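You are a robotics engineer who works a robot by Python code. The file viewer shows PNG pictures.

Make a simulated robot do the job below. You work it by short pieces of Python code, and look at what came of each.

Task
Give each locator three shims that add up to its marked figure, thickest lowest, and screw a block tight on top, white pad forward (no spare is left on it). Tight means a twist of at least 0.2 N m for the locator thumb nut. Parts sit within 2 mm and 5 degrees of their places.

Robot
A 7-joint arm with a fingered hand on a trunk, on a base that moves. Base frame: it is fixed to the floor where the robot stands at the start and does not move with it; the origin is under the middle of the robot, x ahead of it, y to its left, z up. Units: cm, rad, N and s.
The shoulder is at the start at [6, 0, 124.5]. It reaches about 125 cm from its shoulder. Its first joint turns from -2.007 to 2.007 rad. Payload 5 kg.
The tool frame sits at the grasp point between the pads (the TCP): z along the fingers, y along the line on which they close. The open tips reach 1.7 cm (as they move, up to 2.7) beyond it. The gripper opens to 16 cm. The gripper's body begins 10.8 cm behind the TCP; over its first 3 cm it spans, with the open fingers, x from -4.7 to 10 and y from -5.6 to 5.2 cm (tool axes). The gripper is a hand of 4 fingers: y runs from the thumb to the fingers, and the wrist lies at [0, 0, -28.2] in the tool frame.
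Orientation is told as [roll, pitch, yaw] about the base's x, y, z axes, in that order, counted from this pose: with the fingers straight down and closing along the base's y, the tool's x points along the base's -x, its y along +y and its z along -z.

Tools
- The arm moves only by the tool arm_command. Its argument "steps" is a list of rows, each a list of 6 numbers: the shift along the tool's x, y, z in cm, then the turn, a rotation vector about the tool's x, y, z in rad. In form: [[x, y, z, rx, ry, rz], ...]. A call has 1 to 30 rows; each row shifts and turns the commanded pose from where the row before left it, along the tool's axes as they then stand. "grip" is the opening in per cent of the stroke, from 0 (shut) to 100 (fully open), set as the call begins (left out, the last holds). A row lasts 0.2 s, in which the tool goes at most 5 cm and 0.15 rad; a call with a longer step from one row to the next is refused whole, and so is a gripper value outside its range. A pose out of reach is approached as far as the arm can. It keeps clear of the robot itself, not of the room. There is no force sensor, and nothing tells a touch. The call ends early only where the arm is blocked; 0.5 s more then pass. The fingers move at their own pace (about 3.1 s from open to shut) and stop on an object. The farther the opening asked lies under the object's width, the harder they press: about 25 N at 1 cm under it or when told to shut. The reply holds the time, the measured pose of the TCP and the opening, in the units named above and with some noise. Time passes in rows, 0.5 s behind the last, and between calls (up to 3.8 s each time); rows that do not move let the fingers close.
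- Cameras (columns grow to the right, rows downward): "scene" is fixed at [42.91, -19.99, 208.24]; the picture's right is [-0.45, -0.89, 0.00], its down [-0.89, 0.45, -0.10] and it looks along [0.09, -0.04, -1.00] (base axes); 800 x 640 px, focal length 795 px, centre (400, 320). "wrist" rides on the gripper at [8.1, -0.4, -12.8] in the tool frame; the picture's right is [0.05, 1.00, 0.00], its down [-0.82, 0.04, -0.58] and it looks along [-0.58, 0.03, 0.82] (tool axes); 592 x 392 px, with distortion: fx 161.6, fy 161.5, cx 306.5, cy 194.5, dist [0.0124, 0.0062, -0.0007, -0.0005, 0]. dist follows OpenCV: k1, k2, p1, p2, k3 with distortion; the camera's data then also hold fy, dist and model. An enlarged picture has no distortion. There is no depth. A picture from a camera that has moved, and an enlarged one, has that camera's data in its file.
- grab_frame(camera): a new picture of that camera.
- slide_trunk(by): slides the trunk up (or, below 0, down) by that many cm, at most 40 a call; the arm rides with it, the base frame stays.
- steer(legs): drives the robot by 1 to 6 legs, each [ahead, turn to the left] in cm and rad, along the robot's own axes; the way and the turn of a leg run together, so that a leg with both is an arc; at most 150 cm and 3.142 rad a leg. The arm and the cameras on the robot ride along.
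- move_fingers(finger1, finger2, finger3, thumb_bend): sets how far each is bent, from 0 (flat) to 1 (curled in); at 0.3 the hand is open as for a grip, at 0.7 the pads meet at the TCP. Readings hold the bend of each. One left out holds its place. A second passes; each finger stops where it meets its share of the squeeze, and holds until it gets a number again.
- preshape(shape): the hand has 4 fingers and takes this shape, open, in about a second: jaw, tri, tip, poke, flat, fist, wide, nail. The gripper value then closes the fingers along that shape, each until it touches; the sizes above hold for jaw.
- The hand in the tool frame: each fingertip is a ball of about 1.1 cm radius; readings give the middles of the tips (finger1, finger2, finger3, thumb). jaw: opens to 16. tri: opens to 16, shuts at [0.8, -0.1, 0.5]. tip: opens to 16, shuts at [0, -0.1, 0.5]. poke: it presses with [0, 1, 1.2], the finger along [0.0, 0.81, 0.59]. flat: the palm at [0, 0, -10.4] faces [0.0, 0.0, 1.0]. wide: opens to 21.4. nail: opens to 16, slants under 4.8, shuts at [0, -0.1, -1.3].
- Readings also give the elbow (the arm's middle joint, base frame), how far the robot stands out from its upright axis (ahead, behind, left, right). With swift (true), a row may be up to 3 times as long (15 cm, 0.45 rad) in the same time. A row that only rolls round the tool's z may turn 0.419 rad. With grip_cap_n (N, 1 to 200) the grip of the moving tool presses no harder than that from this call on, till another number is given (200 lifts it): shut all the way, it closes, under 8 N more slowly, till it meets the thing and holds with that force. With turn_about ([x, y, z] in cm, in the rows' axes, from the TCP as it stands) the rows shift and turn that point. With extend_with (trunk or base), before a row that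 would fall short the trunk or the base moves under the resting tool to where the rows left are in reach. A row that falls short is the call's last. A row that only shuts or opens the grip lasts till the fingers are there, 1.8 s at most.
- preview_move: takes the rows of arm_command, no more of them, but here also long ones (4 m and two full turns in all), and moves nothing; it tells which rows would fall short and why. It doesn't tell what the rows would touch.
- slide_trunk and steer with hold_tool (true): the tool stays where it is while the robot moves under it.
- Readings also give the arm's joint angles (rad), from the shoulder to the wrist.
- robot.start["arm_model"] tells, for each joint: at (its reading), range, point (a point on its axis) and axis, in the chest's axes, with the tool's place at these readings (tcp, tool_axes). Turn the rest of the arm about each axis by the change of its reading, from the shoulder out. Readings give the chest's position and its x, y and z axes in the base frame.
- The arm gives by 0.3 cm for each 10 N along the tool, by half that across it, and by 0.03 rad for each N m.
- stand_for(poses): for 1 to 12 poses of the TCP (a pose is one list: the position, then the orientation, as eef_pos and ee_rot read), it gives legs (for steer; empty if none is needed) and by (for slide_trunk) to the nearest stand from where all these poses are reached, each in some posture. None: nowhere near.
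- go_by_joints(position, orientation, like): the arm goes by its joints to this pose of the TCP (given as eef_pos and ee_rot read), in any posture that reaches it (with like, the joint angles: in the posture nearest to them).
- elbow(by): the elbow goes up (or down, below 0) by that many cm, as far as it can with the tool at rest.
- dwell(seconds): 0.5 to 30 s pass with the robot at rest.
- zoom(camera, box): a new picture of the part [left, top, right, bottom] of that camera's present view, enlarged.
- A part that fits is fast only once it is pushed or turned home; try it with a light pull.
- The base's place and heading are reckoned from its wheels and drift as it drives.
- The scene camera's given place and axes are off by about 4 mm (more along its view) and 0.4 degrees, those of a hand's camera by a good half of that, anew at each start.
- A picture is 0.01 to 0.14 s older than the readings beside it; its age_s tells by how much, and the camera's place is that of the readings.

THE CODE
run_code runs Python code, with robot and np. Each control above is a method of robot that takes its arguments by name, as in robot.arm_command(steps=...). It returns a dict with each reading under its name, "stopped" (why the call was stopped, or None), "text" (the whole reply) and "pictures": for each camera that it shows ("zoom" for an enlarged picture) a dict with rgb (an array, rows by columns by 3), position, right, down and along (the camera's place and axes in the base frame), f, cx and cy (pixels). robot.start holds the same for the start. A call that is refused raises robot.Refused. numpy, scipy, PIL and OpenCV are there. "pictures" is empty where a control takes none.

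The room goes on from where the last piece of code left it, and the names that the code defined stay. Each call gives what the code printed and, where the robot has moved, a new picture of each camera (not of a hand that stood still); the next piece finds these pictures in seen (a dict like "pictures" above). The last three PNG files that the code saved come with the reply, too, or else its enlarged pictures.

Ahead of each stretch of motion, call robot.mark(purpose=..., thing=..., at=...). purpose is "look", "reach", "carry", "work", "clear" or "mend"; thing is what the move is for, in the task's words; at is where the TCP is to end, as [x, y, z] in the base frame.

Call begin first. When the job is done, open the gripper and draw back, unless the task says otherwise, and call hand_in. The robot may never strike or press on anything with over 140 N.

Request:
begin()

```text
The code runs in /workdir/runs/start0.
t: 0.0
eef_pos: [63.75, 22.93, 115.73]
ee_rot: [0.001, 0.0, -0.001]
width: 16.0
shape: jaw
bend: [0.3, 0.3, 0.3, 0.3]
fingertips: [[2.97, 9.06, 0.72], [0.03, 8.96, 0.72], [-2.97, 9.0, 0.72], [0.06, -9.21, 0.36]]
joint angles: [-0.143, 0.408, 0.293, 1.841, -0.147, 0.913, -1.066]
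elbow: [29.32, 4.61, 168.48]
trunk travel left (down, up): [-60.0, 39.0]
robot x, y, heading: [-0.1, 0.13, -0.001]
stands out: [70.4, 31.0, 35.0, 35.0]
chest position: [0.03, 0.07, 124.59]
chest axes: [[1.0, 0.0, -0.0001], [0.0, 1.0, -0.0001], [0.0001, 0.0001, 1.0]]
at 0 s; pictures: scene, wrist
```

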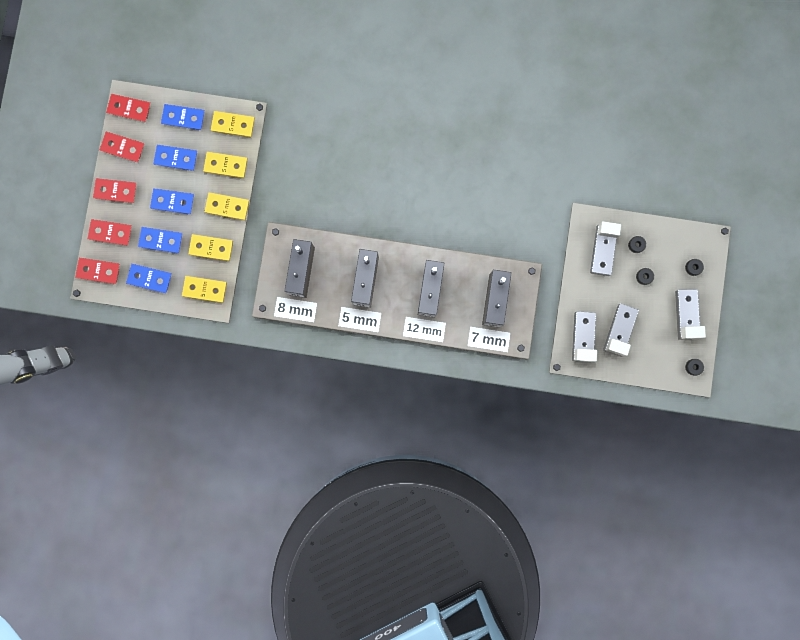

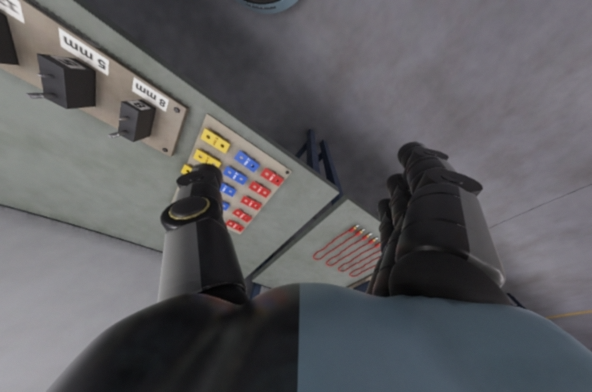

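```python
import numpy as np, json
from PIL import Image
s=robot.start
for k,v in s.items():
    if k!='pictures': print(k, v)
for c,p in s['pictures'].items():
    print(c,{k:(v if k!='rgb' else v.shape) for k,v in p.items()})
Z={}
for n,b in dict(shims=[50,70,330,330],locs=[245,200,555,400],blocks=[530,190,780,410]).items():
    r=robot.zoom(camera='scene',box=b)
    Z[n]=r['pictures']['zoom']
    print({k:(v if k!='rgb' else v.shape) for k,v in Z[n].items()})
    Image.fromarray(Z[n]['rgb']).save(n+'.png')
```

```text
stopped None
text t: 0.0
eef_pos: [63.75, 22.93, 115.73]
ee_rot: [0.001, 0.0, -0.001]
width: 16.0
shape: jaw
bend: [0.3, 0.3, 0.3, 0.3]
fingertips: [[2.97, 9.06, 0.72], [0.03, 8.96, 0.72], [-2.97, 9.0, 0.72], [0.06, -9.21, 0.36]]
joint angles: [-0.143, 0.408, 0.293, 1.841, -0.147, 0.913, -1.066]
elbow: [29.32, 4.61, 168.48]
trunk travel left (down, up): [-60.0, 39.0]
robot x, y, heading: [-0.1, 0.13, -0.001]
stands out: [70.4, 31.0, 35.0, 35.0]
chest position: [0.03, 0.07, 124.59]
chest axes: [[1.0, 0.0, -0.0001], [0.0, 1.0, -0.0001], [0.0001, 0.0001, 1.0]]
t 0.0
eef_pos [63.75, 22.93, 115.73]
ee_rot [0.001, 0.0, -0.001]
width 16.0
shape jaw
bend [0.3, 0.3, 0.3, 0.3]
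fingertips [[2.97, 9.06, 0.72], [0.03, 8.96, 0.72], [-2.97, 9.0, 0.72], [0.06, -9.21, 0.36]]
joint angles [-0.143, 0.408, 0.293, 1.841, -0.147, 0.913, -1.066]
elbow [29.32, 4.61, 168.48]
trunk travel left (down, up) [-60.0, 39.0]
robot x, y, heading [-0.1, 0.13, -0.001]
stands out [70.4, 31.0, 35.0, 35.0]
chest position [0.03, 0.07, 124.59]
chest axes [[1.0, 0.0, -0.0001], [0.0, 1.0, -0.0001], [0.0001, 0.0001, 1.0]]
arm_model {'at': [-0.14329, 0.40771, 0.29409, 1.84132, -0.14608, 0.91351, -1.06657], 'range': [[-1.95477, 1.95477], [-0.31416, 2.70526], [-2.56563, 2.56563], [0.03491, 2.56563], [-2.86234, 2.86234], [-2.00713, 2.00713], [-3.00197, 3.00197]], 'point': [[5.99, -0.02, -9.99], [5.99, -0.02, 0.01], [11.87, 0.83, 13.76], [29.15, 4.58, 44.2], [41.97, 10.93, 38.58], [63.69, 22.91, 19.43], [63.69, 22.91, 12.43]], 'axis': [[0.0001, 0.0001, -1.0], [-0.1428, 0.9898, 0.0001], [0.3923, 0.0565, 0.9181], [-0.4, 0.9093, 0.115], [0.6933, 0.3823, -0.6109], [-0.483, 0.8756, -0.0002], [0.0002, -0.0002, -1.0]], 'slides': [False, False, False, False, False, False, False], 'tcp': [63.69, 22.9, -8.74], 'tool_axes': [[-1.0, 0.0, -0.0002], [0.0, 1.0, -0.0002], [0.0002, -0.0002, -1.0]]}
scene {'position': array([ 42.91, -19.99, 208.24]), 'right': array([-0.4506, -0.8927,  0.    ]), 'down': array([-0.8885,  0.4485, -0.0974]), 'along': array([ 0.0869, -0.0439, -0.9952]), 'f': 795.2, 'cx': 400.0, 'cy': 320.0, 'age_s': 0.06, 'rgb': (640, 800, 3)}
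wrist {'position': array([ 55.63,  22.45, 128.41]), 'right': array([-5.130e-02,  9.987e-01,  6.000e-04]), 'down': array([0.8153, 0.0416, 0.5776]), 'along': array([ 0.5768,  0.0302, -0.8164]), 'f': 161.6, 'cx': 306.5, 'cy': 194.5, 'fy': 161.5, 'dist': array([ 0.0124,  0.0062, -0.0007, -0.0005,  0.    ]), 'model': 'radial', 'age_s': 0.055, 'rgb': (392, 592, 3)}
{'position': array([ 42.91, -19.99, 208.24]), 'right': array([-0.4506, -0.8927,  0.    ]), 'down': array([-0.8885,  0.4485, -0.0974]), 'along': array([ 0.0869, -0.0439, -0.9952]), 'f': 1957.3, 'cx': 916.9, 'cy': 615.4, 'age_s': 0.06, 'rgb': (640, 800, 3)}
{'position': array([ 42.91, -19.99, 208.24]), 'right': array([-0.4506, -0.8927,  0.    ]), 'down': array([-0.8885,  0.4485, -0.0974]), 'along': array([ 0.0869, -0.0439, -0.9952]), 'f': 2052.0, 'cx': 400.0, 'cy': 371.6, 'age_s': 0.06, 'rgb': (640, 800, 3)}
{'position': array([ 42.91, -19.99, 208.24]), 'right': array([-0.4506, -0.8927,  0.    ]), 'down': array([-0.8885,  0.4485, -0.0974]), 'along': array([ 0.0869, -0.0439, -0.9952]), 'f': 2313.2, 'cx': -341.8, 'cy': 378.2, 'age_s': 0.06, 'rgb': (640, 800, 3)}
at 0 s; pictures: shims.png, locs.png, blocks.png
```

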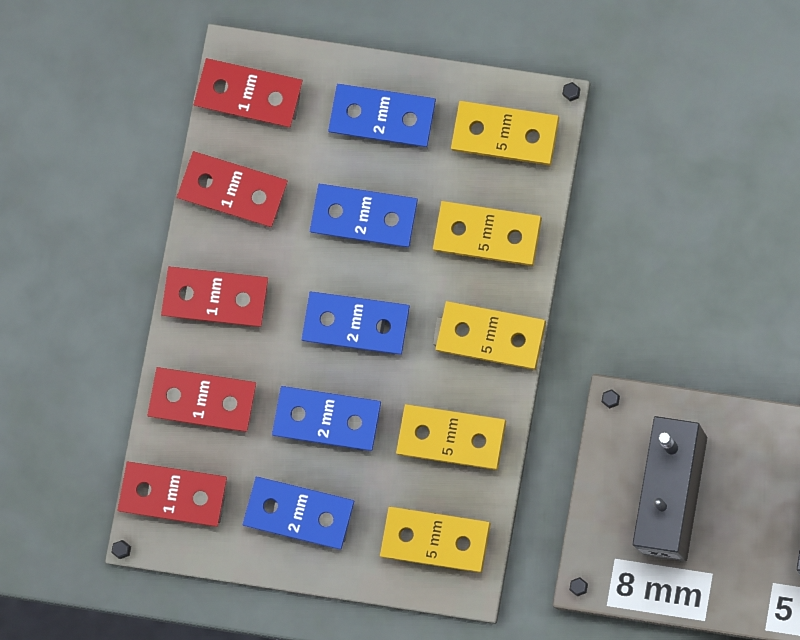

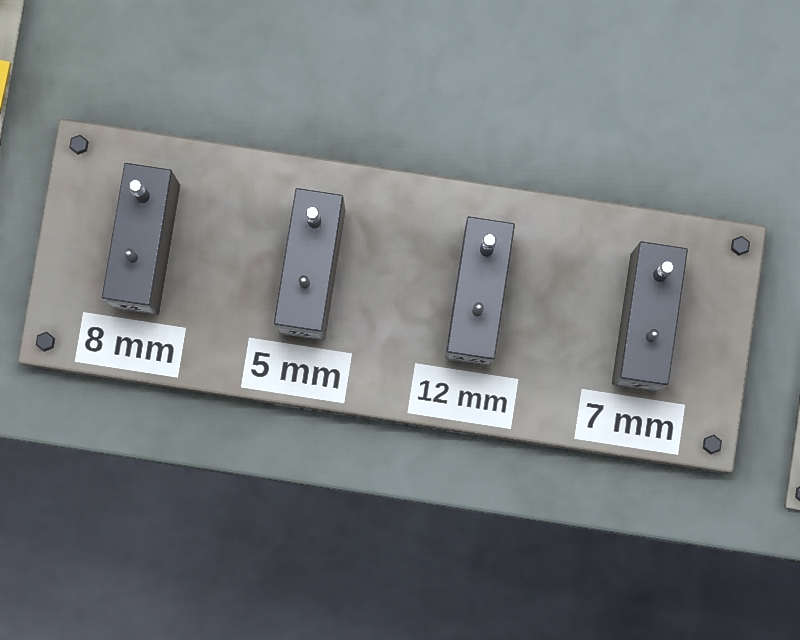

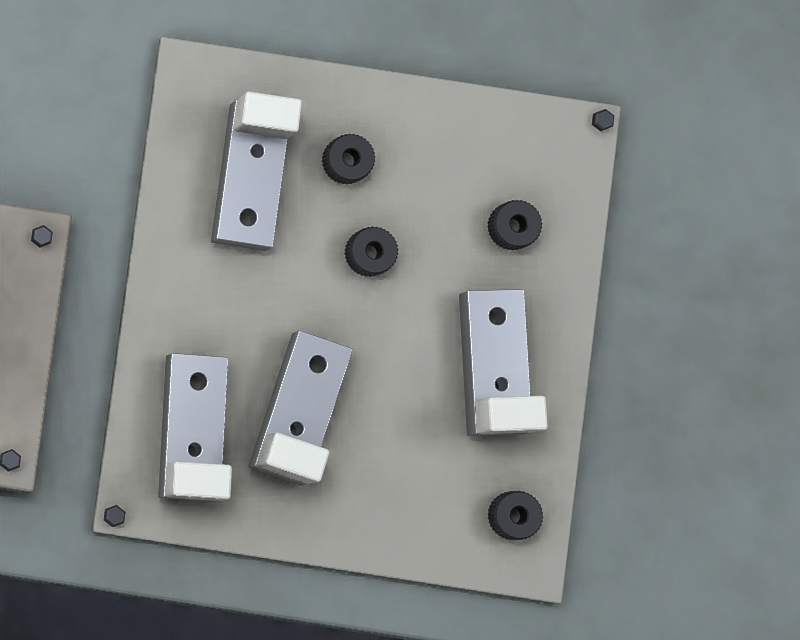

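```python
def zoom(cam,box,name=None):
    r=robot.zoom(camera=cam,box=list(box))
    p=r['pictures']['zoom']
    if name:
        Image.fromarray(p['rgb']).save(name+'.png'); Z[name]=p
    return p
zoom('scene',[260,225,393,331],'l12')
zoom('scene',[400,245,533,351],'l34')
zoom('scene',[130,225,263,331],'s1')
```

```text
at 0 s; pictures: l12.png, l34.png, s1.png
```

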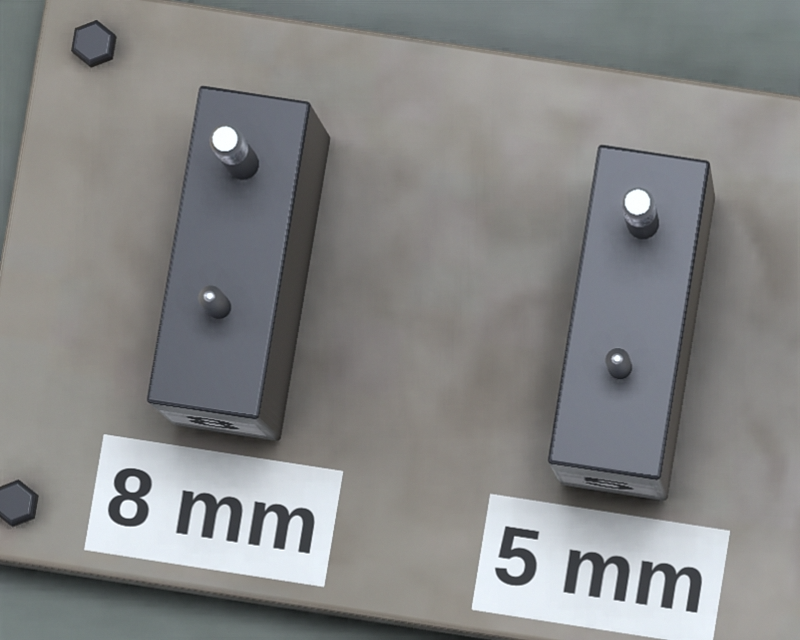

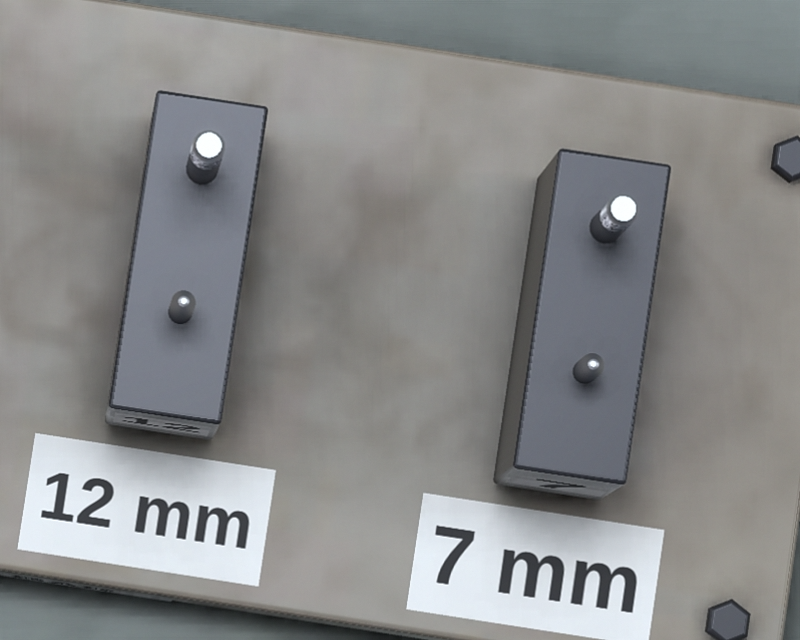

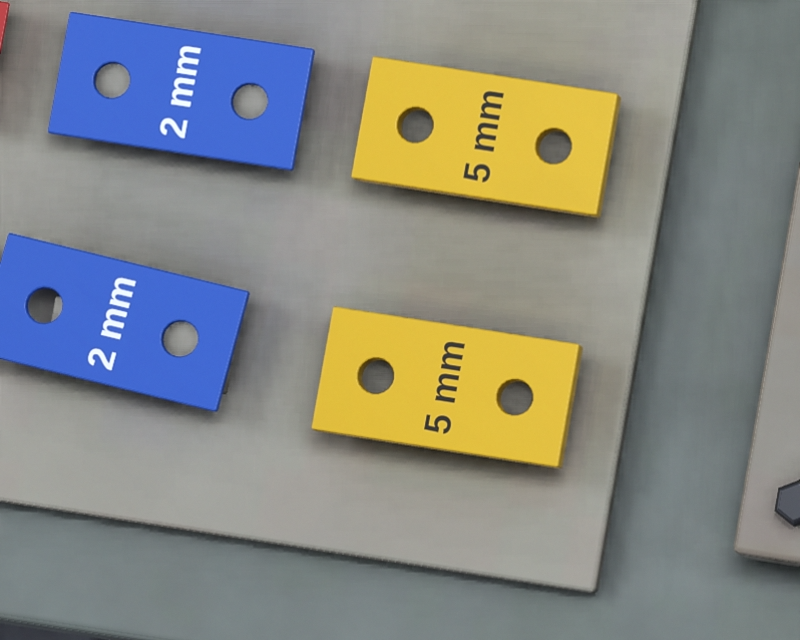

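```python
zoom('scene',[560,280,693,386],'b1')
zoom('scene',[580,200,713,306],'b2')
zoom('wrist',[0,0,300,240],'w0')
```

```text
at 0 s; pictures: b1.png, b2.png, w0.png
```

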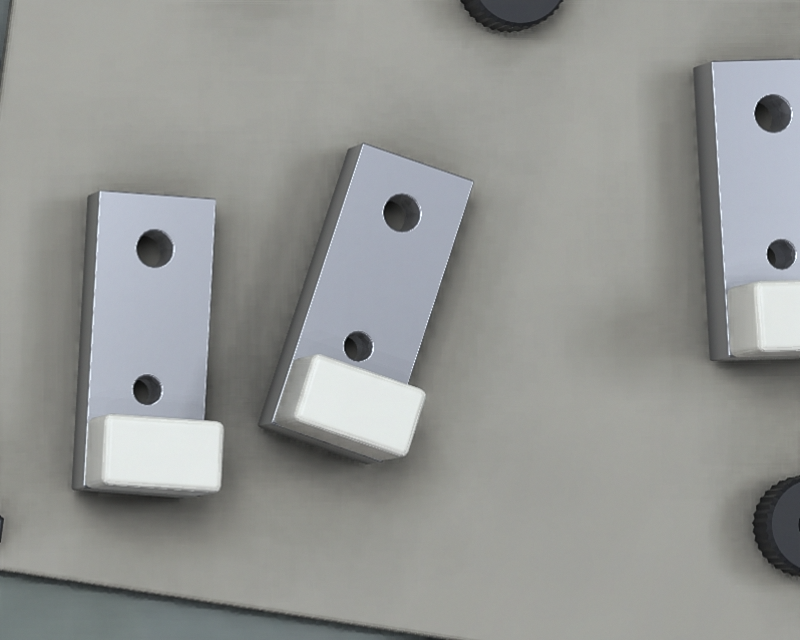

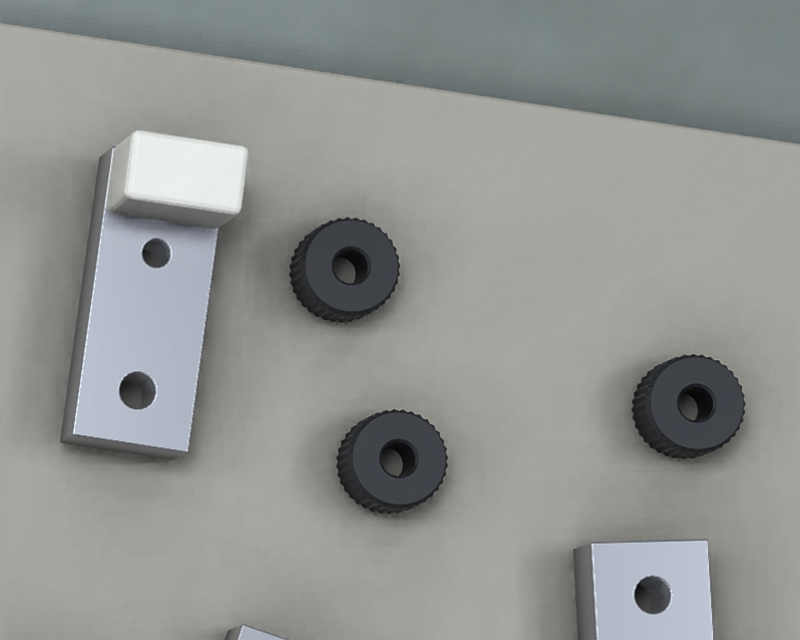

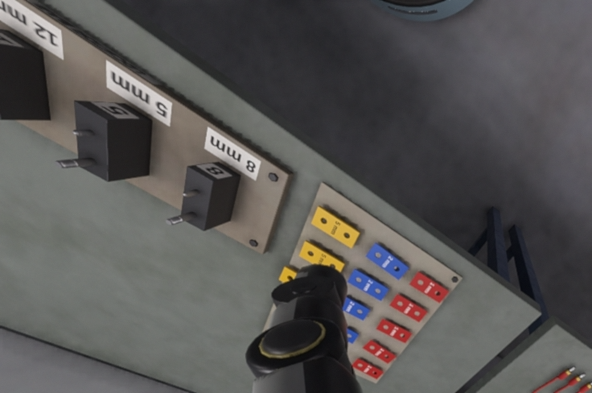

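```python
for n,b in dict(w1=[95,75,195,141],w2=[0,35,110,108],w3=[185,115,295,188]).items():
    p=zoom('wrist',b,n)
    print({k:(v if k!='rgb' else v.shape) for k,v in p.items()})
```

```text
{'position': array([ 55.63,  22.45, 128.41]), 'right': array([-5.130e-02,  9.987e-01,  6.000e-04]), 'down': array([0.8153, 0.0416, 0.5776]), 'along': array([ 0.5768,  0.0302, -0.8164]), 'f': 962.7, 'cx': 1226.9, 'cy': 697.9, 'age_s': 0.055, 'rgb': (393, 592, 3)}
{'position': array([ 55.63,  22.45, 128.41]), 'right': array([-5.130e-02,  9.987e-01,  6.000e-04]), 'down': array([0.8153, 0.0416, 0.5776]), 'along': array([ 0.5768,  0.0302, -0.8164]), 'f': 875.6, 'cx': 1549.6, 'cy': 815.4, 'age_s': 0.055, 'rgb': (393, 592, 3)}
{'position': array([ 55.63,  22.45, 128.41]), 'right': array([-5.130e-02,  9.987e-01,  6.000e-04]), 'down': array([0.8153, 0.0416, 0.5776]), 'along': array([ 0.5768,  0.0302, -0.8164]), 'f': 870.9, 'cx': 650.9, 'cy': 426.9, 'age_s': 0.055, 'rgb': (393, 592, 3)}
at 0 s; pictures: w1.png, w2.png, w3.png
```

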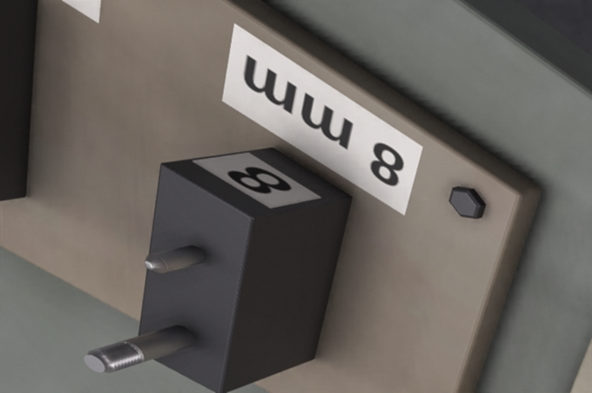

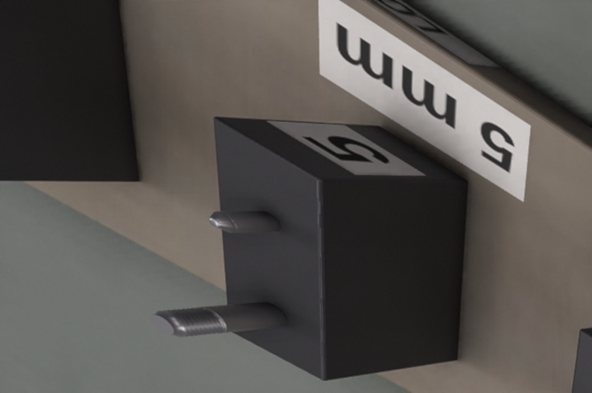

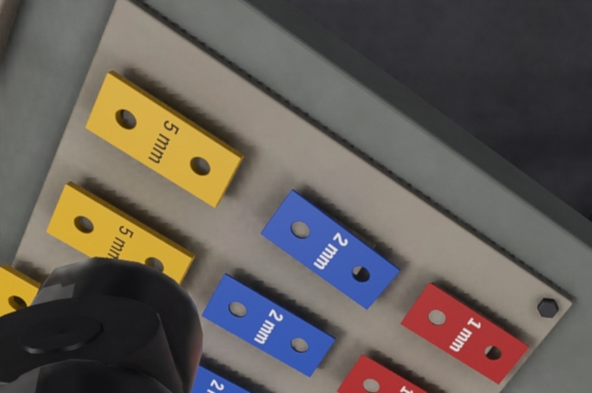

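```python
import cv2
from scipy.spatial.transform import Rotation as Rot
from scipy.optimize import least_squares
np.set_printoptions(precision=3,suppress=True,linewidth=160)
def ray(p,u,v):
    if 'dist' in p and p.get('dist') is not None and np.any(p['dist']):
        K=np.array([[p['f'],0,p['cx']],[0,p.get('fy',p['f']),p['cy']],[0,0,1]])
        x,y=cv2.undistortPoints(np.array([[[u,v]]],float),K,np.array(p['dist'])).ravel()
    else:
        x=(u-p['cx'])/p['f'];y=(v-p['cy'])/p['f']
    d=x*np.array(p['right'])+y*np.array(p['down'])+np.array(p['along'])
    return np.array(p['position'],float),d/np.linalg.norm(d)
def onz(p,u,v,z):
    o,d=ray(p,u,v); return o+d*(z-o[2])/d[2]
def proj(p,X):
    X=np.atleast_2d(X)-p['position']
    x=X@p['right'];y=X@p['down'];z=X@p['along']
    if 'dist' in p and p.get('dist') is not None and np.any(p['dist']):
        K=np.array([[p['f'],0,p['cx']],[0,p.get('fy',p['f']),p['cy']],[0,0,1]])
        return cv2.projectPoints(np.c_[x,y,z],np.zeros(3),np.zeros(3),K,np.array(p['dist']))[0].reshape(-1,2)
    return np.c_[p['f']*x/z+p['cx'],p['f']*y/z+p['cy']]
def tri(*obs):
    A=np.zeros((3,3));b=np.zeros(3);rs=[]
    for p,u,v in obs:
        o,d=ray(p,u,v);M=np.eye(3)-np.outer(d,d);A+=M;b+=M@o;rs.append((o,M))
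    X=np.linalg.solve(A,b)
    return X,[round(float(np.linalg.norm(M@(X-o))),3) for o,M in rs]
L=Z['l12']
print('L1 stud top',tri((L,224,139),(Z['w1'],95,362)))
print('L1 stud base',tri((L,243,163),(Z['w1'],184,336)))
print('L1 dowel top',tri((L,209,297),(Z['w1'],149,264)))
print('L1 dowel base',tri((L,218,305),(Z['w1'],196,255)))
print('L1 corner FL',tri((L,149,402),(Z['w1'],252,218)))
print('L1 corner FR',tri((L,259,417),(Z['w1'],162,163)))
print('L1 corner FR bottom',tri((L,279,440),(Z['w1'],273,148)))
print('bolt',tri((L,16,502),(Z['w1'],465,203)))
print('L2 stud top',tri((L,637,202),(Z['w2'],164,322)))
print('L2 stud base',tri((L,643,223),(Z['w2'],276,316)))
print('L2 dowel top',tri((L,617,358),(Z['w2'],213,219)))
print('L2 FL',tri((L,550,461),(Z['w2'],321,180)))
print('L2 FR',tri((L,659,477),(Z['w2'],216,117)))
print('L2 BL',tri((L,600,146),(Z['w2'],324,379)))
S=Z['s1']
print('y hole',tri((S,515,397),(Z['w3'],125,119)),tri((S,376,376),(Z['w3'],200,166)))
print('y corners',tri((S,559,467),(Z['w3'],109,72)),tri((S,581,345),(Z['w3'],86,126)),tri((S,334,307),(Z['w3'],216,207)),tri((S,312,428),(Z['w3'],241,158)))
print('b hole',tri((S,180,339),(Z['w3'],300,229)),tri((S,44,305),(Z['w3'],361,273)))
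print('r hole',tri((Z['shims'],200,498),(Z['w3'],437,317)),tri((Z['shims'],143,489),(Z['w3'],493,352)))
print('tray corner',tri((Z['shims'],106,563),(Z['w3'],574,299)))
print('label 8',tri((L,85,550),(Z['w1'],422,147)),tri((L,325,586),(Z['w1'],234,24)))
```

```text
L1 stud top (array([ 68.23 , -16.508,  94.26 ]), [0.742, 0.742])
L1 stud base (array([ 68.279, -16.544,  90.728]), [0.744, 0.744])
L1 dowel top (array([ 65.243, -14.375,  92.677]), [0.745, 0.745])
L1 dowel base (array([ 65.315, -14.393,  90.837]), [0.759, 0.759])
L1 corner FL (array([ 63.947, -11.784,  90.777]), [0.731, 0.731])
L1 corner FR (array([ 62.37 , -14.024,  90.733]), [0.753, 0.753])
L1 corner FR bottom (array([ 62.387, -13.973,  86.068]), [0.772, 0.772])
bolt (array([63.948, -7.272, 86.194]), [0.79, 0.79])
L2 stud top (array([ 62.323, -24.638,  94.348]), [0.763, 0.763])
L2 stud base (array([ 62.401, -24.662,  91.18 ]), [0.71, 0.71])
L2 dowel top (array([ 59.352, -22.509,  92.811]), [0.788, 0.788])
L2 FL (array([ 58.092, -19.914,  91.184]), [0.746, 0.746])
L2 FR (array([ 56.515, -22.115,  91.197]), [0.759, 0.759])
L2 BL (array([ 64.582, -24.599,  91.089]), [0.753, 0.753])
y hole (array([69.744, -2.02 , 85.918]), [0.785, 0.785]) (array([71.924,  0.937, 85.712]), [0.767, 0.767])
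y corners (array([67.617, -2.199, 85.834]), [0.776, 0.776]) (array([70.235, -4.102, 85.744]), [0.787, 0.787]) (array([74.114,  1.142, 85.484]), [0.759, 0.759]) (array([71.463,  3.01 , 85.6  ]), [0.775, 0.775])
b hole (array([75.269,  5.105, 85.083]), [0.759, 0.759]) (array([77.783,  7.899, 84.773]), [0.749, 0.749])
r hole (array([80.467, 11.747, 84.338]), [0.701, 0.701]) (array([82.784, 14.803, 84.009]), [0.686, 0.686])
tray corner (array([80.004, 19.463, 82.222]), [0.714, 0.714])
label 8 (array([62.073, -8.268, 86.035]), [0.781, 0.781]) (array([ 58.45 , -13.315,  86.145]), [0.784, 0.784])
at 0 s; pictures: none, as the robot has not moved
```

```python
def zsave(p,name,scale=2,gain=1.0):
    im=np.clip(p['rgb'].astype(float)*gain,0,255).astype(np.uint8)
    Image.fromarray(im).resize((int(im.shape[1]*scale),int(im.shape[0]*scale)),Image.BICUBIC).save(name+'.png')
p=zoom('wrist',[225,135,300,200]);Z['w4']=p;zsave(p,'w4',2,1.3)
p=zoom('wrist',[360,125,510,225]);zsave(p,'wf',2,2.2)
p=zoom('scene',[130,130,263,236]);Z['s2']=p;zsave(p,'s2',1.5)
for i in range(5):
    r=robot.grab_frame(camera='wrist')
    print([k for k in r.keys()] if i==0 else '', r.get('eef_pos'),r.get('ee_rot'),r['pictures']['wrist']['position'],r['pictures']['wrist']['along'])
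print(r['text'])
```

```text
['stopped', 'text', 'taken', 'pictures'] None None [ 55.63  22.45 128.41] [ 0.577  0.03  -0.816]
 None None [ 55.63  22.45 128.41] [ 0.577  0.03  -0.816]
 None None [ 55.63  22.45 128.41] [ 0.577  0.03  -0.816]
 None None [ 55.63  22.45 128.41] [ 0.577  0.03  -0.816]
 None None [ 55.63  22.45 128.41] [ 0.577  0.03  -0.816]
taken
at 0 s; pictures: w4.png, wf.png, s2.png
```

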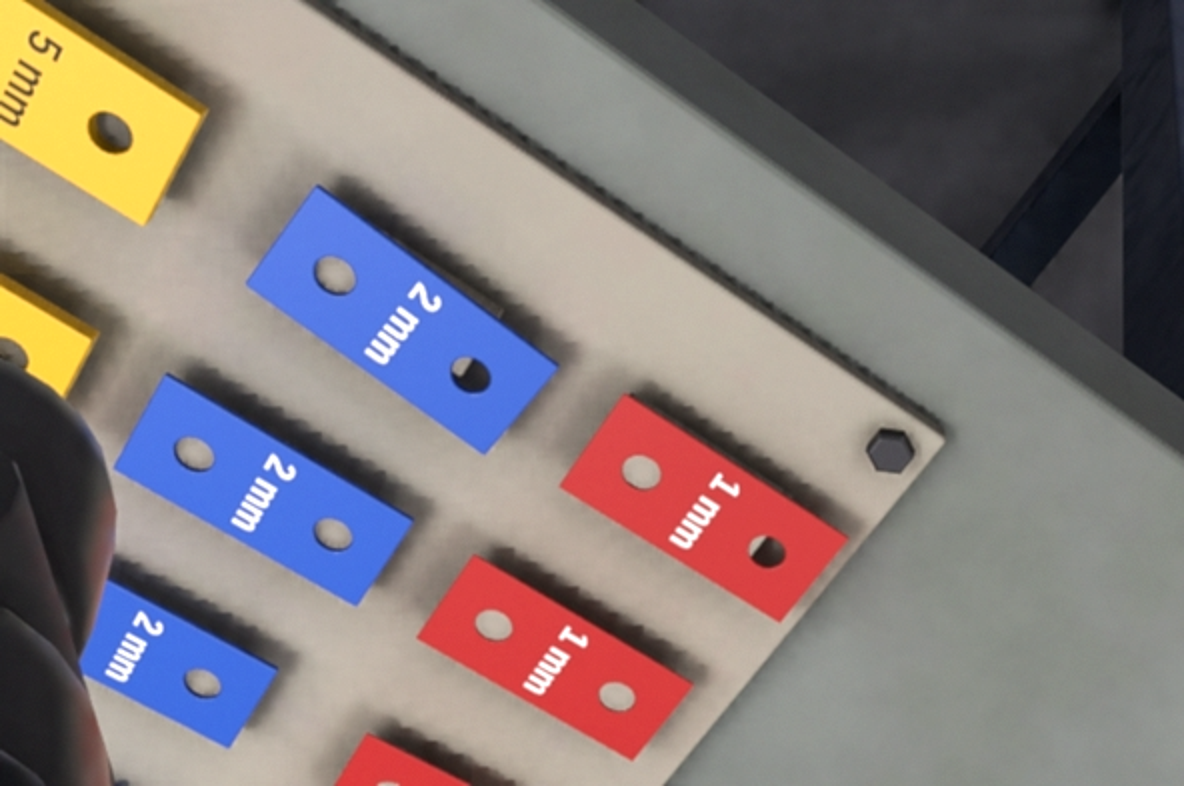

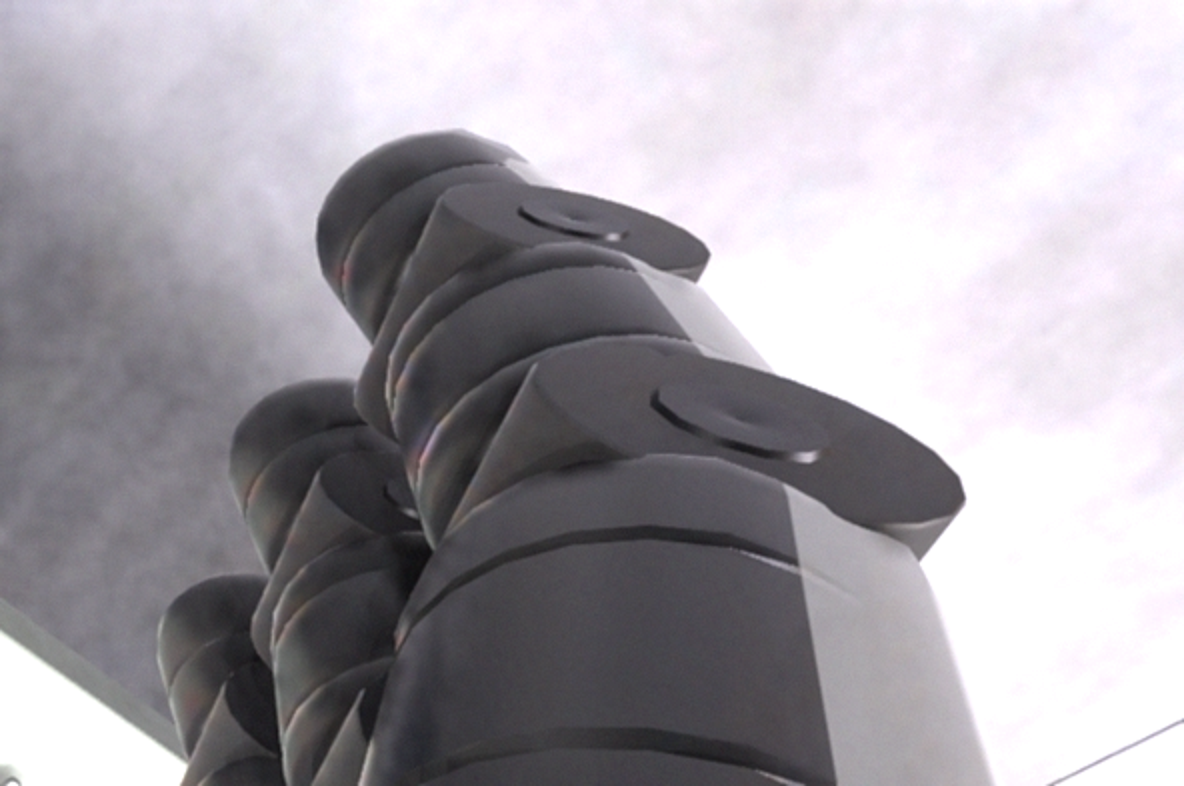

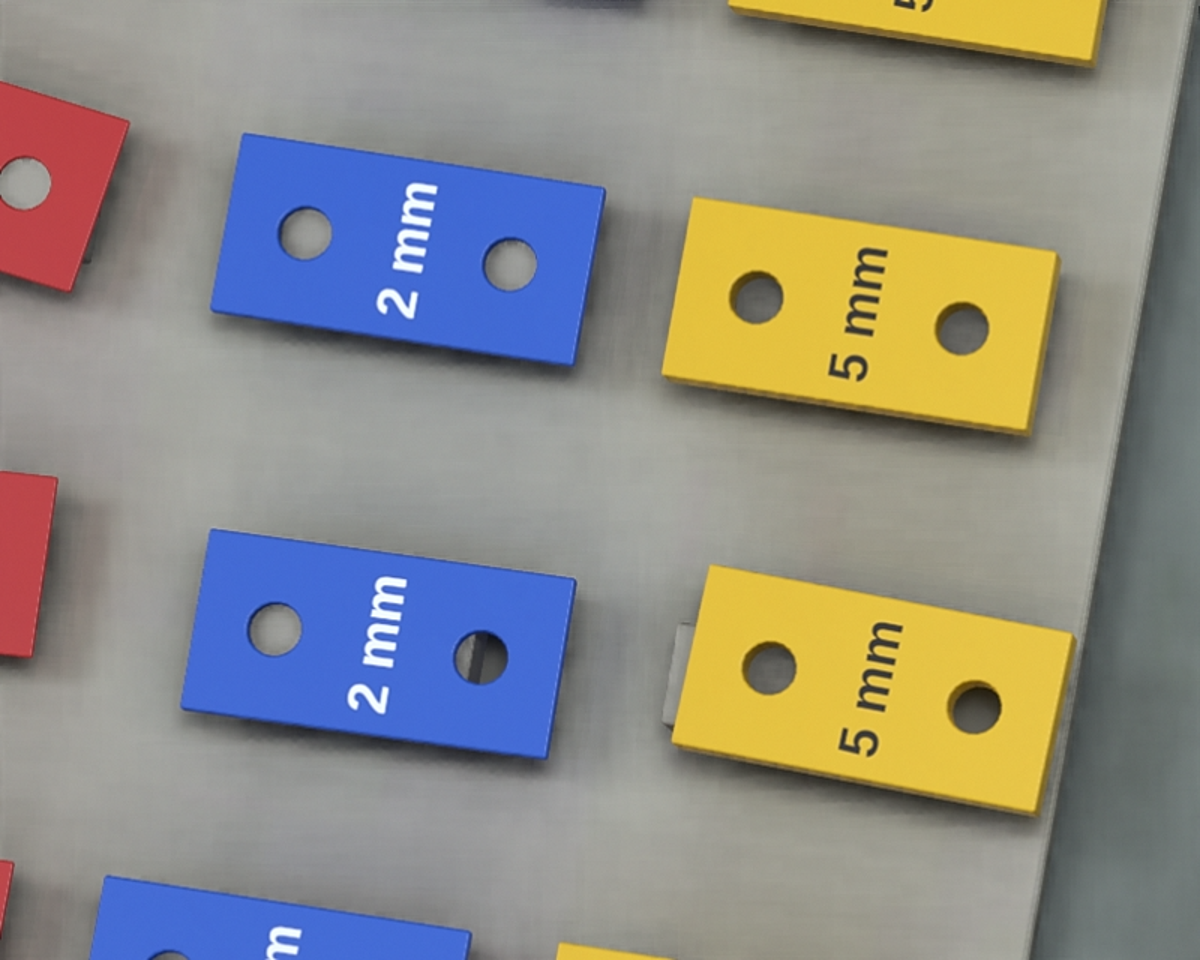

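```python
lib=r'''
import numpy as np, cv2
from PIL import Image
from scipy.spatial.transform import Rotation as Rot
from scipy.optimize import least_squares
from scipy.ndimage import map_coordinates, gaussian_filter
def Tm(R=None,t=None):
    T=np.eye(4)
    if R is not None: T[:3,:3]=R
    if t is not None: T[:3,3]=t
    return T
def Tv(v): return Tm(Rot.from_rotvec(v[3:6]).as_matrix(),v[:3])
def vT(T): return np.r_[T[:3,3],Rot.from_matrix(T[:3,:3]).as_rotvec()]
def Rz(a): return Rot.from_euler('z',a).as_matrix()
inv=np.linalg.inv
def ap(T,X): return np.asarray(X,float)@T[:3,:3].T+T[:3,3]
R0=np.diag([-1.,1,-1])
def toolT(pos,rpy): return Tm(Rot.from_euler('xyz',rpy).as_matrix()@R0,pos)
def rpyT(T): return Rot.from_matrix(T[:3,:3]@R0.T).as_euler('xyz')
def camT(p):
    R=np.c_[p['right'],p['down'],p['along']];U,_,Vt=np.linalg.svd(R)
    return Tm(U@Vt,p['position'])
def pj(p,Tc,X):
    Y=(np.atleast_2d(X)-Tc[:3,3])@Tc[:3,:3]
    z=np.where(Y[:,2]>0.5,Y[:,2],1e-3)
    x=Y[:,0]/z;y=Y[:,1]/z
    if p.get('dist') is not None and np.any(p['dist']):
        k1,k2,p1,p2,k3=p['dist'];r2=x*x+y*y;g=1+k1*r2+k2*r2**2+k3*r2**3
        x,y=x*g+2*p1*x*y+p2*(r2+2*x*x),y*g+p1*(r2+2*y*y)+2*p2*x*y
    return np.c_[p['f']*x+p['cx'],p.get('fy',p['f'])*y+p['cy']]
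def rayT(p,Tc,u,v):
    if p.get('dist') is not None and np.any(p['dist']):
        K=np.array([[p['f'],0,p['cx']],[0,p.get('fy',p['f']),p['cy']],[0,0,1]])
        x,y=cv2.undistortPoints(np.array([[[u,v]]],float),K,np.array(p['dist'])).ravel()
    else: x=(u-p['cx'])/p['f'];y=(v-p['cy'])/p['f']
    d=Tc[:3,:3]@np.array([x,y,1.]);return Tc[:3,3],d/np.linalg.norm(d)
def onzT(p,Tc,u,v,z):
    o,d=rayT(p,Tc,u,v);return o+d*(z-o[2])/d[2]
def seg(a,b,n,m=0.08):
    a=np.array(a,float);b=np.array(b,float);t=np.linspace(m,1-m,n)[:,None]
    d=(b-a)/np.linalg.norm(b-a)
    return a+t*(b-a),np.tile(d,(n,1))
def circ(c,r,n):
    a=np.arange(n)*2*np.pi/n
    return np.array(c,float)+r*np.c_[np.cos(a),np.sin(a),0*a],np.c_[-np.sin(a),np.cos(a),0*a]
def chan(p,name):
    k='_'+name
    if k not in p:
        im=p['rgb'].astype(float);r,g,b=im[...,0],im[...,1],im[...,2];s=r+g+b+40
        if name=='rgb': c=np.log(im+15)
        elif name=='lin': c=im/100
        elif name=='y': c=((r+g)/2-b)/s*3
        elif name=='b': c=(b-(r+g)/2)/s*3
        elif name=='r': c=(r-(b+g)/2)/s*3
        if c.ndim==2: c=c[...,None]
        p[k]=gaussian_filter(c,(0.8,0.8,0))
    return p[k]
def search(p,Tc,X,Tn,rng,ch='rgb',thr=0.02,out=None):
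    """X points, Tn tangents; out: 3D outward dirs (then the channel must fall outward). gives uv, normal, strength"""
    uv=pj(p,Tc,X);t=pj(p,Tc,X+0.01*Tn)-uv;t/=np.linalg.norm(t,axis=1)[:,None]+1e-12
    n=np.c_[-t[:,1],t[:,0]]
    if out is not None:
        o=pj(p,Tc,X+0.01*out)-uv;n*=np.where((o*n).sum(1)<0,-1,1)[:,None]
    C=chan(p,ch);H,W=C.shape[:2]
    s=np.arange(-rng-1,rng+1.01,0.5)
    ok=(uv[:,0]>rng+3)&(uv[:,0]<W-rng-4)&(uv[:,1]>rng+3)&(uv[:,1]<H-rng-4)
    uv=np.where(ok[:,None],uv,5.);n=np.nan_to_num(n);t=np.nan_to_num(t)
    pr=0
    for k in (-1.5,0,1.5):
        Q=uv[:,None,:]+s[None,:,None]*n[:,None,:]+k*t[:,None,:]
        pr=pr+np.stack([map_coordinates(C[...,c],[Q[...,1],Q[...,0]],order=1,mode='nearest') for c in range(C.shape[2])],-1)/3
    g=(pr[:,2:]-pr[:,:-2])
    G=np.sqrt((g**2).mean(-1)) if out is None else np.maximum(-g.mean(-1),0)
    s=s[1:-1]
    Gw=G*np.exp(-0.5*(s/(rng*1.2))**2)
    i=np.argmax(Gw[:,1:-1],1)+1;j=np.arange(len(i))
    a,b,c=G[j,i-1],G[j,i],G[j,i+1]
    ok&=(b>thr)&(b>=a*0.98)&(b>=c*0.98)
    d=np.clip(0.5*(a-c)/(a-2*b+c-1e-9),-1,1)*0.5
    return uv+(s[i]+d)[:,None]*n,n,b,ok
def draw(p,Tc,X,name=None,scale=2,gain=1.0,extra=None,im=None,col=(0,255,0)):
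    if im is None:
        im=np.clip(p['rgb'].astype(float)*gain,0,255).astype(np.uint8)
        im=cv2.resize(im,None,fx=scale,fy=scale,interpolation=cv2.INTER_CUBIC)
    if X is not None and len(X):
      for u,v in pj(p,Tc,X):
        if abs(u)<5000 and abs(v)<5000: cv2.circle(im,(int(round((u+.5)*scale-.5)),int(round((v+.5)*scale-.5))),1,col,-1)
    if extra is not None:
        for u,v in extra: cv2.circle(im,(int(round((u+.5)*scale-.5)),int(round((v+.5)*scale-.5))),1,(255,0,255),-1)
    if name: Image.fromarray(im).save(name+'.png')
    return im
# shim: frame at the middle of its underside, x along its length
def shim_edges(c,th,L,W,hs,hr,n=14,nh=28):
    """c camera place in the shim's frame; silhouette points, tangents, outward dirs"""
    P=[];Tn=[];O=[]
    for a,b,o,k in [((L/2,-W/2),(L/2,W/2),(1,0,0),n),((-L/2,-W/2),(-L/2,W/2),(-1,0,0),n),((-L/2,W/2),(L/2,W/2),(0,1,0),2*n),((-L/2,-W/2),(L/2,-W/2),(0,-1,0),2*n)]:
        o=np.array(o,float);vis=(c[:2]-a)@o[:2]>0;z=0 if vis else th
        p,t=seg((*a,z),(*b,z),k);P.append(p);Tn.append(t);O.append(np.tile(o,(k,1)))
    for x in (-hs/2,hs/2):
        p,t=circ((x,0,0),1,nh);rad=p-(x,0,0);p=(x,0,0)+rad*hr
        vis=((c-p)[:,:2]*(-rad[:,:2])).sum(1)>0
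        p[:,2]=np.where(vis,0,th);P.append(p);Tn.append(t);O.append(-rad)
    return np.vstack(P),np.vstack(Tn),np.vstack(O)
'''
open('lib.py','w').write(lib);exec(lib)
S0=robot.start['pictures']['scene'];W0=robot.start['pictures']['wrist']
TS0=camT(S0)
def zoom_at(cam,u,v,w):
    W,H=(800,640) if cam=='scene' else (592,392)
    h=w*H/W
    u=np.clip(u,w/2,W-w/2);v=np.clip(v,h/2,H-h/2)
    return robot.zoom(camera=cam,box=[float(u-w/2),float(v-h/2),float(u+w/2),float(v+h/2)])['pictures']['zoom']
TH=dict(y=.5,b=.2,r=.1)
pix=dict(r=[(97,271),(110,232),(115,191),(122,147),(129,107)],b=[(149,278),(160,240),(172,201),(175,158),(183,117)],y=[(204,289),(210,248),(227,206),(225,164),(232,124)])
SZ={};SH0={}
for c in 'ybr':
  for i,(u,v) in enumerate(pix[c]):
    p=zoom_at('scene',u,v,133.4);SZ[c,i]=p
    C=chan(p,c)[...,0];m=(C>0.35).astype(np.uint8)
    n,lab,st,cen=cv2.connectedComponentsWithStats(m)
    q=pj(p,TS0,onzT(S0,TS0,u,v,86))[0]
    k=1+np.argmin([np.linalg.norm(cen[j]-q)+(1e4 if st[j,4]<5000 else 0) for j in range(1,n)])
    ys,xs=np.nonzero(lab==k);bx=cv2.boxPoints(cv2.minAreaRect(np.c_[xs,ys].astype(np.float32)))
    B=np.array([onzT(p,TS0,a,b,85.8+TH[c]) for a,b in bx]);e=[B[1]-B[0],B[2]-B[1]];e=max(e,key=np.linalg.norm)
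    yaw=np.arctan2(e[1],e[0])%np.pi
    x=np.r_[B.mean(0)[:2],yaw,6.4,3.2,3.6,.47]
    for rng in (10,5,3):
        T=Tm(Rz(x[2]),[x[0],x[1],85.8]);cc=ap(inv(T),TS0[:3,3])
        P,Tn,O=shim_edges(cc,TH[c],*x[3:])
        uv,nn,g,ok=search(p,TS0,ap(T,P),Tn@T[:3,:3].T,rng,c,0.05,O@T[:3,:3].T)
        def f(x):
            T=Tm(Rz(x[2]),[x[0],x[1],85.8]);P=shim_edges(cc,TH[c],*x[3:])[0]
            return ((pj(p,TS0,ap(T,P))-uv)*nn).sum(1)[ok]
        r=least_squares(f,x,loss='cauchy',f_scale=0.5);x=r.x
    SH0[c,i]=x;print(c,i,x,np.degrees(x[2]).round(1),ok.sum(),np.median(abs(r.fun)).round(2))
draw(p,TS0,ap(T,P),'t',1.5);
```

```text
y 0 [71.559 -0.466  0.951  6.414  3.207  3.628  0.467] 54.5 138 0.15
y 1 [77.02  -4.177  0.95   6.421  3.187  3.633  0.468] 54.5 136 0.1
y 2 [81.803 -9.248  0.913  6.418  3.172  3.654  0.464] 52.3 136 0.11
y 3 [ 87.905 -11.922   0.95    6.43    3.151   3.633   0.469] 54.4 138 0.15
y 4 [ 93.318 -15.77    0.95    6.428   3.24    3.642   0.459] 54.4 131 0.14
b 0 [77.003  6.542  0.863  6.418  3.231  3.633  0.471] 49.4 140 0.12
b 1 [81.694  2.389  0.95   6.42   3.224  3.634  0.474] 54.4 140 0.11
b 2 [86.453 -1.886  0.965  6.422  3.216  3.614  0.468] 55.3 140 0.13
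b 3 [92.58  -5.341  0.95   6.424  3.212  3.636  0.477] 54.4 140 0.13
b 4 [98.034 -9.21   0.95   6.426  3.209  3.637  0.479] 54.4 139 0.13
r 0 [81.708 13.165  0.95   6.431  3.235  3.628  0.471] 54.4 138 0.12
r 1 [86.385  8.951  0.95   6.434  3.236  3.633  0.474] 54.4 140 0.12
r 2 [92.076  5.426  0.992  6.435  3.233  3.632  0.473] 56.8 140 0.15
r 3 [97.965  1.463  0.8    6.445  3.23   3.639  0.473] 45.8 139 0.1
r 4 [103.3    -2.131   0.877   6.442   3.231   3.641   0.475] 50.3 140 0.13
at 0 s; pictures: t.png
```

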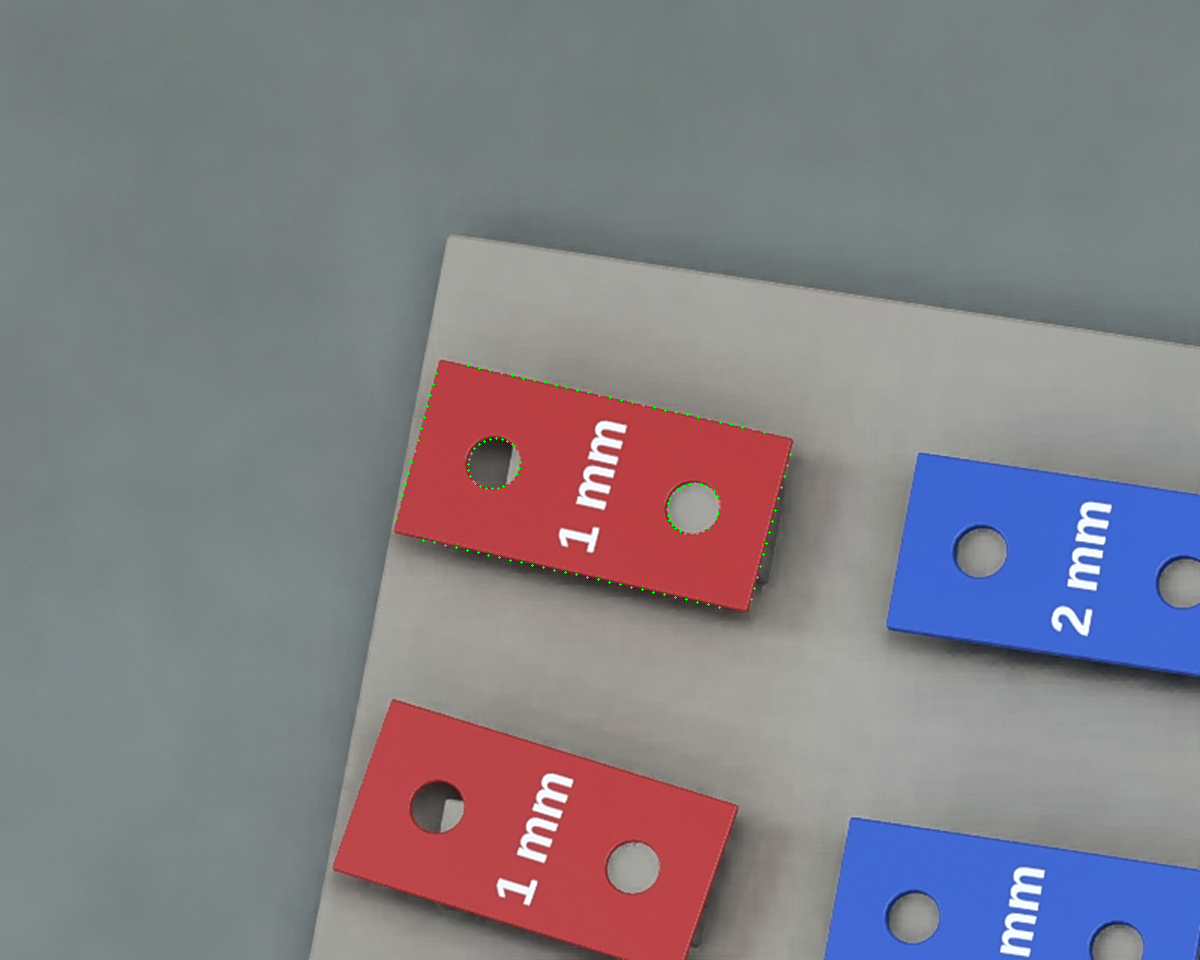

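```python
T_start=toolT(robot.start['eef_pos'],robot.start['ee_rot'])
X0=inv(T_start)@camT(W0);print(X0)
L=Z['l12'];S=Z['s1'];sh=Z['shims']
pairs=[((L,224,139),(Z['w1'],95,362),None),((L,209,297),(Z['w1'],149,264),None),((L,149,402),(Z['w1'],252,218),'a'),((L,259,417),(Z['w1'],162,163),'a'),
((L,279,440),(Z['w1'],273,148),'p'),((L,637,202),(Z['w2'],164,322),None),((L,550,461),(Z['w2'],321,180),'b'),((L,659,477),(Z['w2'],216,117),'b'),((L,600,146),(Z['w2'],324,379),'b'),
((S,515,397),(Z['w3'],125,119),'y'),((S,376,376),(Z['w3'],200,166),'y'),((S,180,339),(Z['w3'],300,229),'bl'),((S,44,305),(Z['w3'],361,273),'bl'),((sh,200,498),(Z['w3'],437,317),'r'),((sh,143,489),(Z['w3'],493,352),'r'),
((sh,106,563),(Z['w3'],574,299),'t'),((S,595,591),(Z['w3'],125,-5),None),((L,85,550),(Z['w1'],422,147),'p'),((L,325,586),(Z['w1'],234,24),'p'),((L,342,471),(Z['w1'],223,101),'p'),((L,104,435),(Z['w1'],405,214),'p'),
((L,472,609),(Z['w2'],530,125),'p'),((L,490,495),(Z['w2'],524,201),'p'),((L,729,531),(Z['w2'],319,74),'p')]
pairs.pop(16)
def f(x,show=False):
    Ts=TS0@Tv(x[:6]);Tw=T_start@X0@Tv(x[6:12]);zz=dict(a=x[12],b=x[13],p=x[14],y=x[15]+.5,bl=x[15]+.2,r=x[15]+.1,t=x[16]);res=[]
    for k,(a,b,g) in enumerate(pairs):
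        X=x[17+3*k:20+3*k]
        res+=list(pj(a[0],Ts,X)[0]-a[1:])+list(pj(b[0],Tw,X)[0]-b[1:])
        if g: res.append((X[2]-zz[g])/0.01)
    for k in (9,11,13): res.append((np.linalg.norm(x[17+3*k:20+3*k]-x[20+3*k:23+3*k])-3.6)/0.03)
    res+=list(x[:6]/[.4,.4,.8,.007,.007,.007])+list(x[6:12]/[.25,.25,.25,.005,.005,.005])
    return np.array(res)
x=np.r_[np.zeros(12),90.7,91.1,86,86,85,np.concatenate([tri(a,b)[0] for a,b,g in pairs])]
r=least_squares(f,x,loss='soft_l1');x=r.x;print(x[:6],x[6:12],x[12:17]);print(np.abs(r.fun).max(),r.fun[-12:])
print(x[17:].reshape(-1,3))
dS=x[:6].copy();dX=x[6:12].copy();TS=TS0@Tv(dS);zp=x[14];zs=x[15]
yawF=0.95-np.pi/2+dS[5]*-1
o=(onzT(L,TS,243,163,x[12])+onzT(L,TS,218,305,x[12]))/2
F=Tm(Rz(yawF),[o[0],o[1],zp]);print(F,yawF)
def inF(p,u,v,h): return ap(inv(F),onzT(p,TS,u,v,zp+h))
h1=x[12]-zp;M=Z['l34']
for n,p,pts,h in [('r1',L,[(149,402),(259,417),(309,101),(200,87),(243,163),(218,305)],h1),('r2',L,[(550,461),(659,477),(709,161),(600,146)],h1+.3),('r3',M,[(111,407),(220,422),(267,107),(158,91)],h1-.4),('r4',M,[(515,467),(626,482),(670,165),(560,150)],h1+.1),
  ('lab1',L,[(85,550),(325,586),(342,471),(104,435)],0),('lab2',L,[(472,609),(490,495),(729,531)],0),('lab3',M,[(19,549),(259,586),(275,470),(36,433)],0),('lab4',M,[(407,609),(423,493),(663,530)],0),
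  ('plate',Z['locs'],[(60,121),(766,227),(733,471),(19,362)],0),('studs',L,[(224,139),(637,202)],h1+3.55),('studs',M,[(208,144),(623,208)],h1+3.55)]:
    print(n,[inF(p,u,v,h).round(2).tolist() for u,v in pts])
```

```text
[[  0.052  -0.815  -0.577   8.12 ]
 [  0.999   0.043   0.03   -0.475]
 [  0.     -0.578   0.816 -12.68 ]
 [  0.      0.      0.      1.   ]]
[ 0.051  0.299  0.591 -0.009 -0.    -0.002] [-0.027  0.113  0.005 -0.003  0.004  0.002] [90.931 91.21  86.225 85.932 84.536]
1.521784356046055 [ 0.127  0.748  0.739 -1.285 -0.023 -0.353 -0.108  0.451  0.02  -0.606  0.821  0.369]
[[ 67.582 -15.887  94.505]
 [ 64.631 -13.808  92.89 ]
 [ 63.337 -11.258  90.932]
 [ 61.791 -13.486  90.929]
 [ 61.798 -13.441  86.226]
 [ 61.786 -24.045  94.437]
 [ 57.57  -19.409  91.21 ]
 [ 56.012 -21.613  91.209]
 [ 64.003 -23.972  91.21 ]
 [ 68.996  -1.485  86.433]
 [ 71.078   1.458  86.433]
 [ 74.263   5.597  86.132]
 [ 76.611   8.337  86.132]
 [ 79.083  12.112  86.032]
 [ 81.172  15.05   86.032]
 [ 78.399  19.526  84.536]
 [ 61.478  -7.781  86.226]
 [ 57.905 -12.839  86.225]
 [ 60.351 -14.524  86.225]
 [ 63.907  -9.488  86.224]
 [ 55.685 -15.926  86.225]
 [ 58.111 -17.621  86.224]
 [ 54.543 -22.679  86.227]]
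[[  0.815   0.58    0.     66.178]
 [ -0.58    0.815  -0.    -14.865]
 [ -0.      0.      1.     86.225]
 [  0.      0.      0.      1.   ]] -0.6183279223631463
r1 [[-4.42, 1.3, 4.71], [-4.38, -1.44, 4.71], [3.57, -1.37, 4.71], [3.5, 1.35, 4.71], [1.79, -0.01, 4.71], [-1.79, 0.01, 4.71]]
r2 [[-4.39, -8.7, 5.01], [-4.37, -11.39, 5.01], [3.55, -11.39, 5.01], [3.51, -8.68, 5.01]]
r3 [[-4.42, -18.7, 4.31], [-4.38, -21.4, 4.31], [3.54, -21.39, 4.31], [3.52, -18.66, 4.31]]
r4 [[-4.42, -28.69, 4.81], [-4.37, -31.42, 4.81], [3.54, -31.39, 4.81], [3.5, -28.66, 4.81]]
lab1 [[-7.94, 3.05, 0.0], [-7.92, -3.15, 0.0], [-4.94, -3.1, 0.0], [-4.96, 3.06, 0.0]]
lab2 [[-7.93, -6.94, 0.0], [-4.97, -6.93, 0.0], [-4.96, -13.1, 0.0]]
lab3 [[-7.93, -16.97, 0.0], [-7.93, -23.14, 0.0], [-4.94, -23.11, 0.0], [-4.94, -16.95, 0.0]]
lab4 [[-7.94, -26.94, 0.0], [-4.95, -26.92, 0.0], [-4.95, -33.09, 0.0]]
plate [[6.24, 6.37, 0.0], [6.35, -36.41, 0.0], [-8.39, -36.48, 0.0], [-8.46, 6.35, 0.0]]
studs [[1.75, -0.01, 8.26], [1.75, -10.02, 8.26]]
studs [[1.77, -20.01, 8.26], [1.76, -30.02, 8.26]]
at 0 s; pictures: none, as the robot has not moved
```

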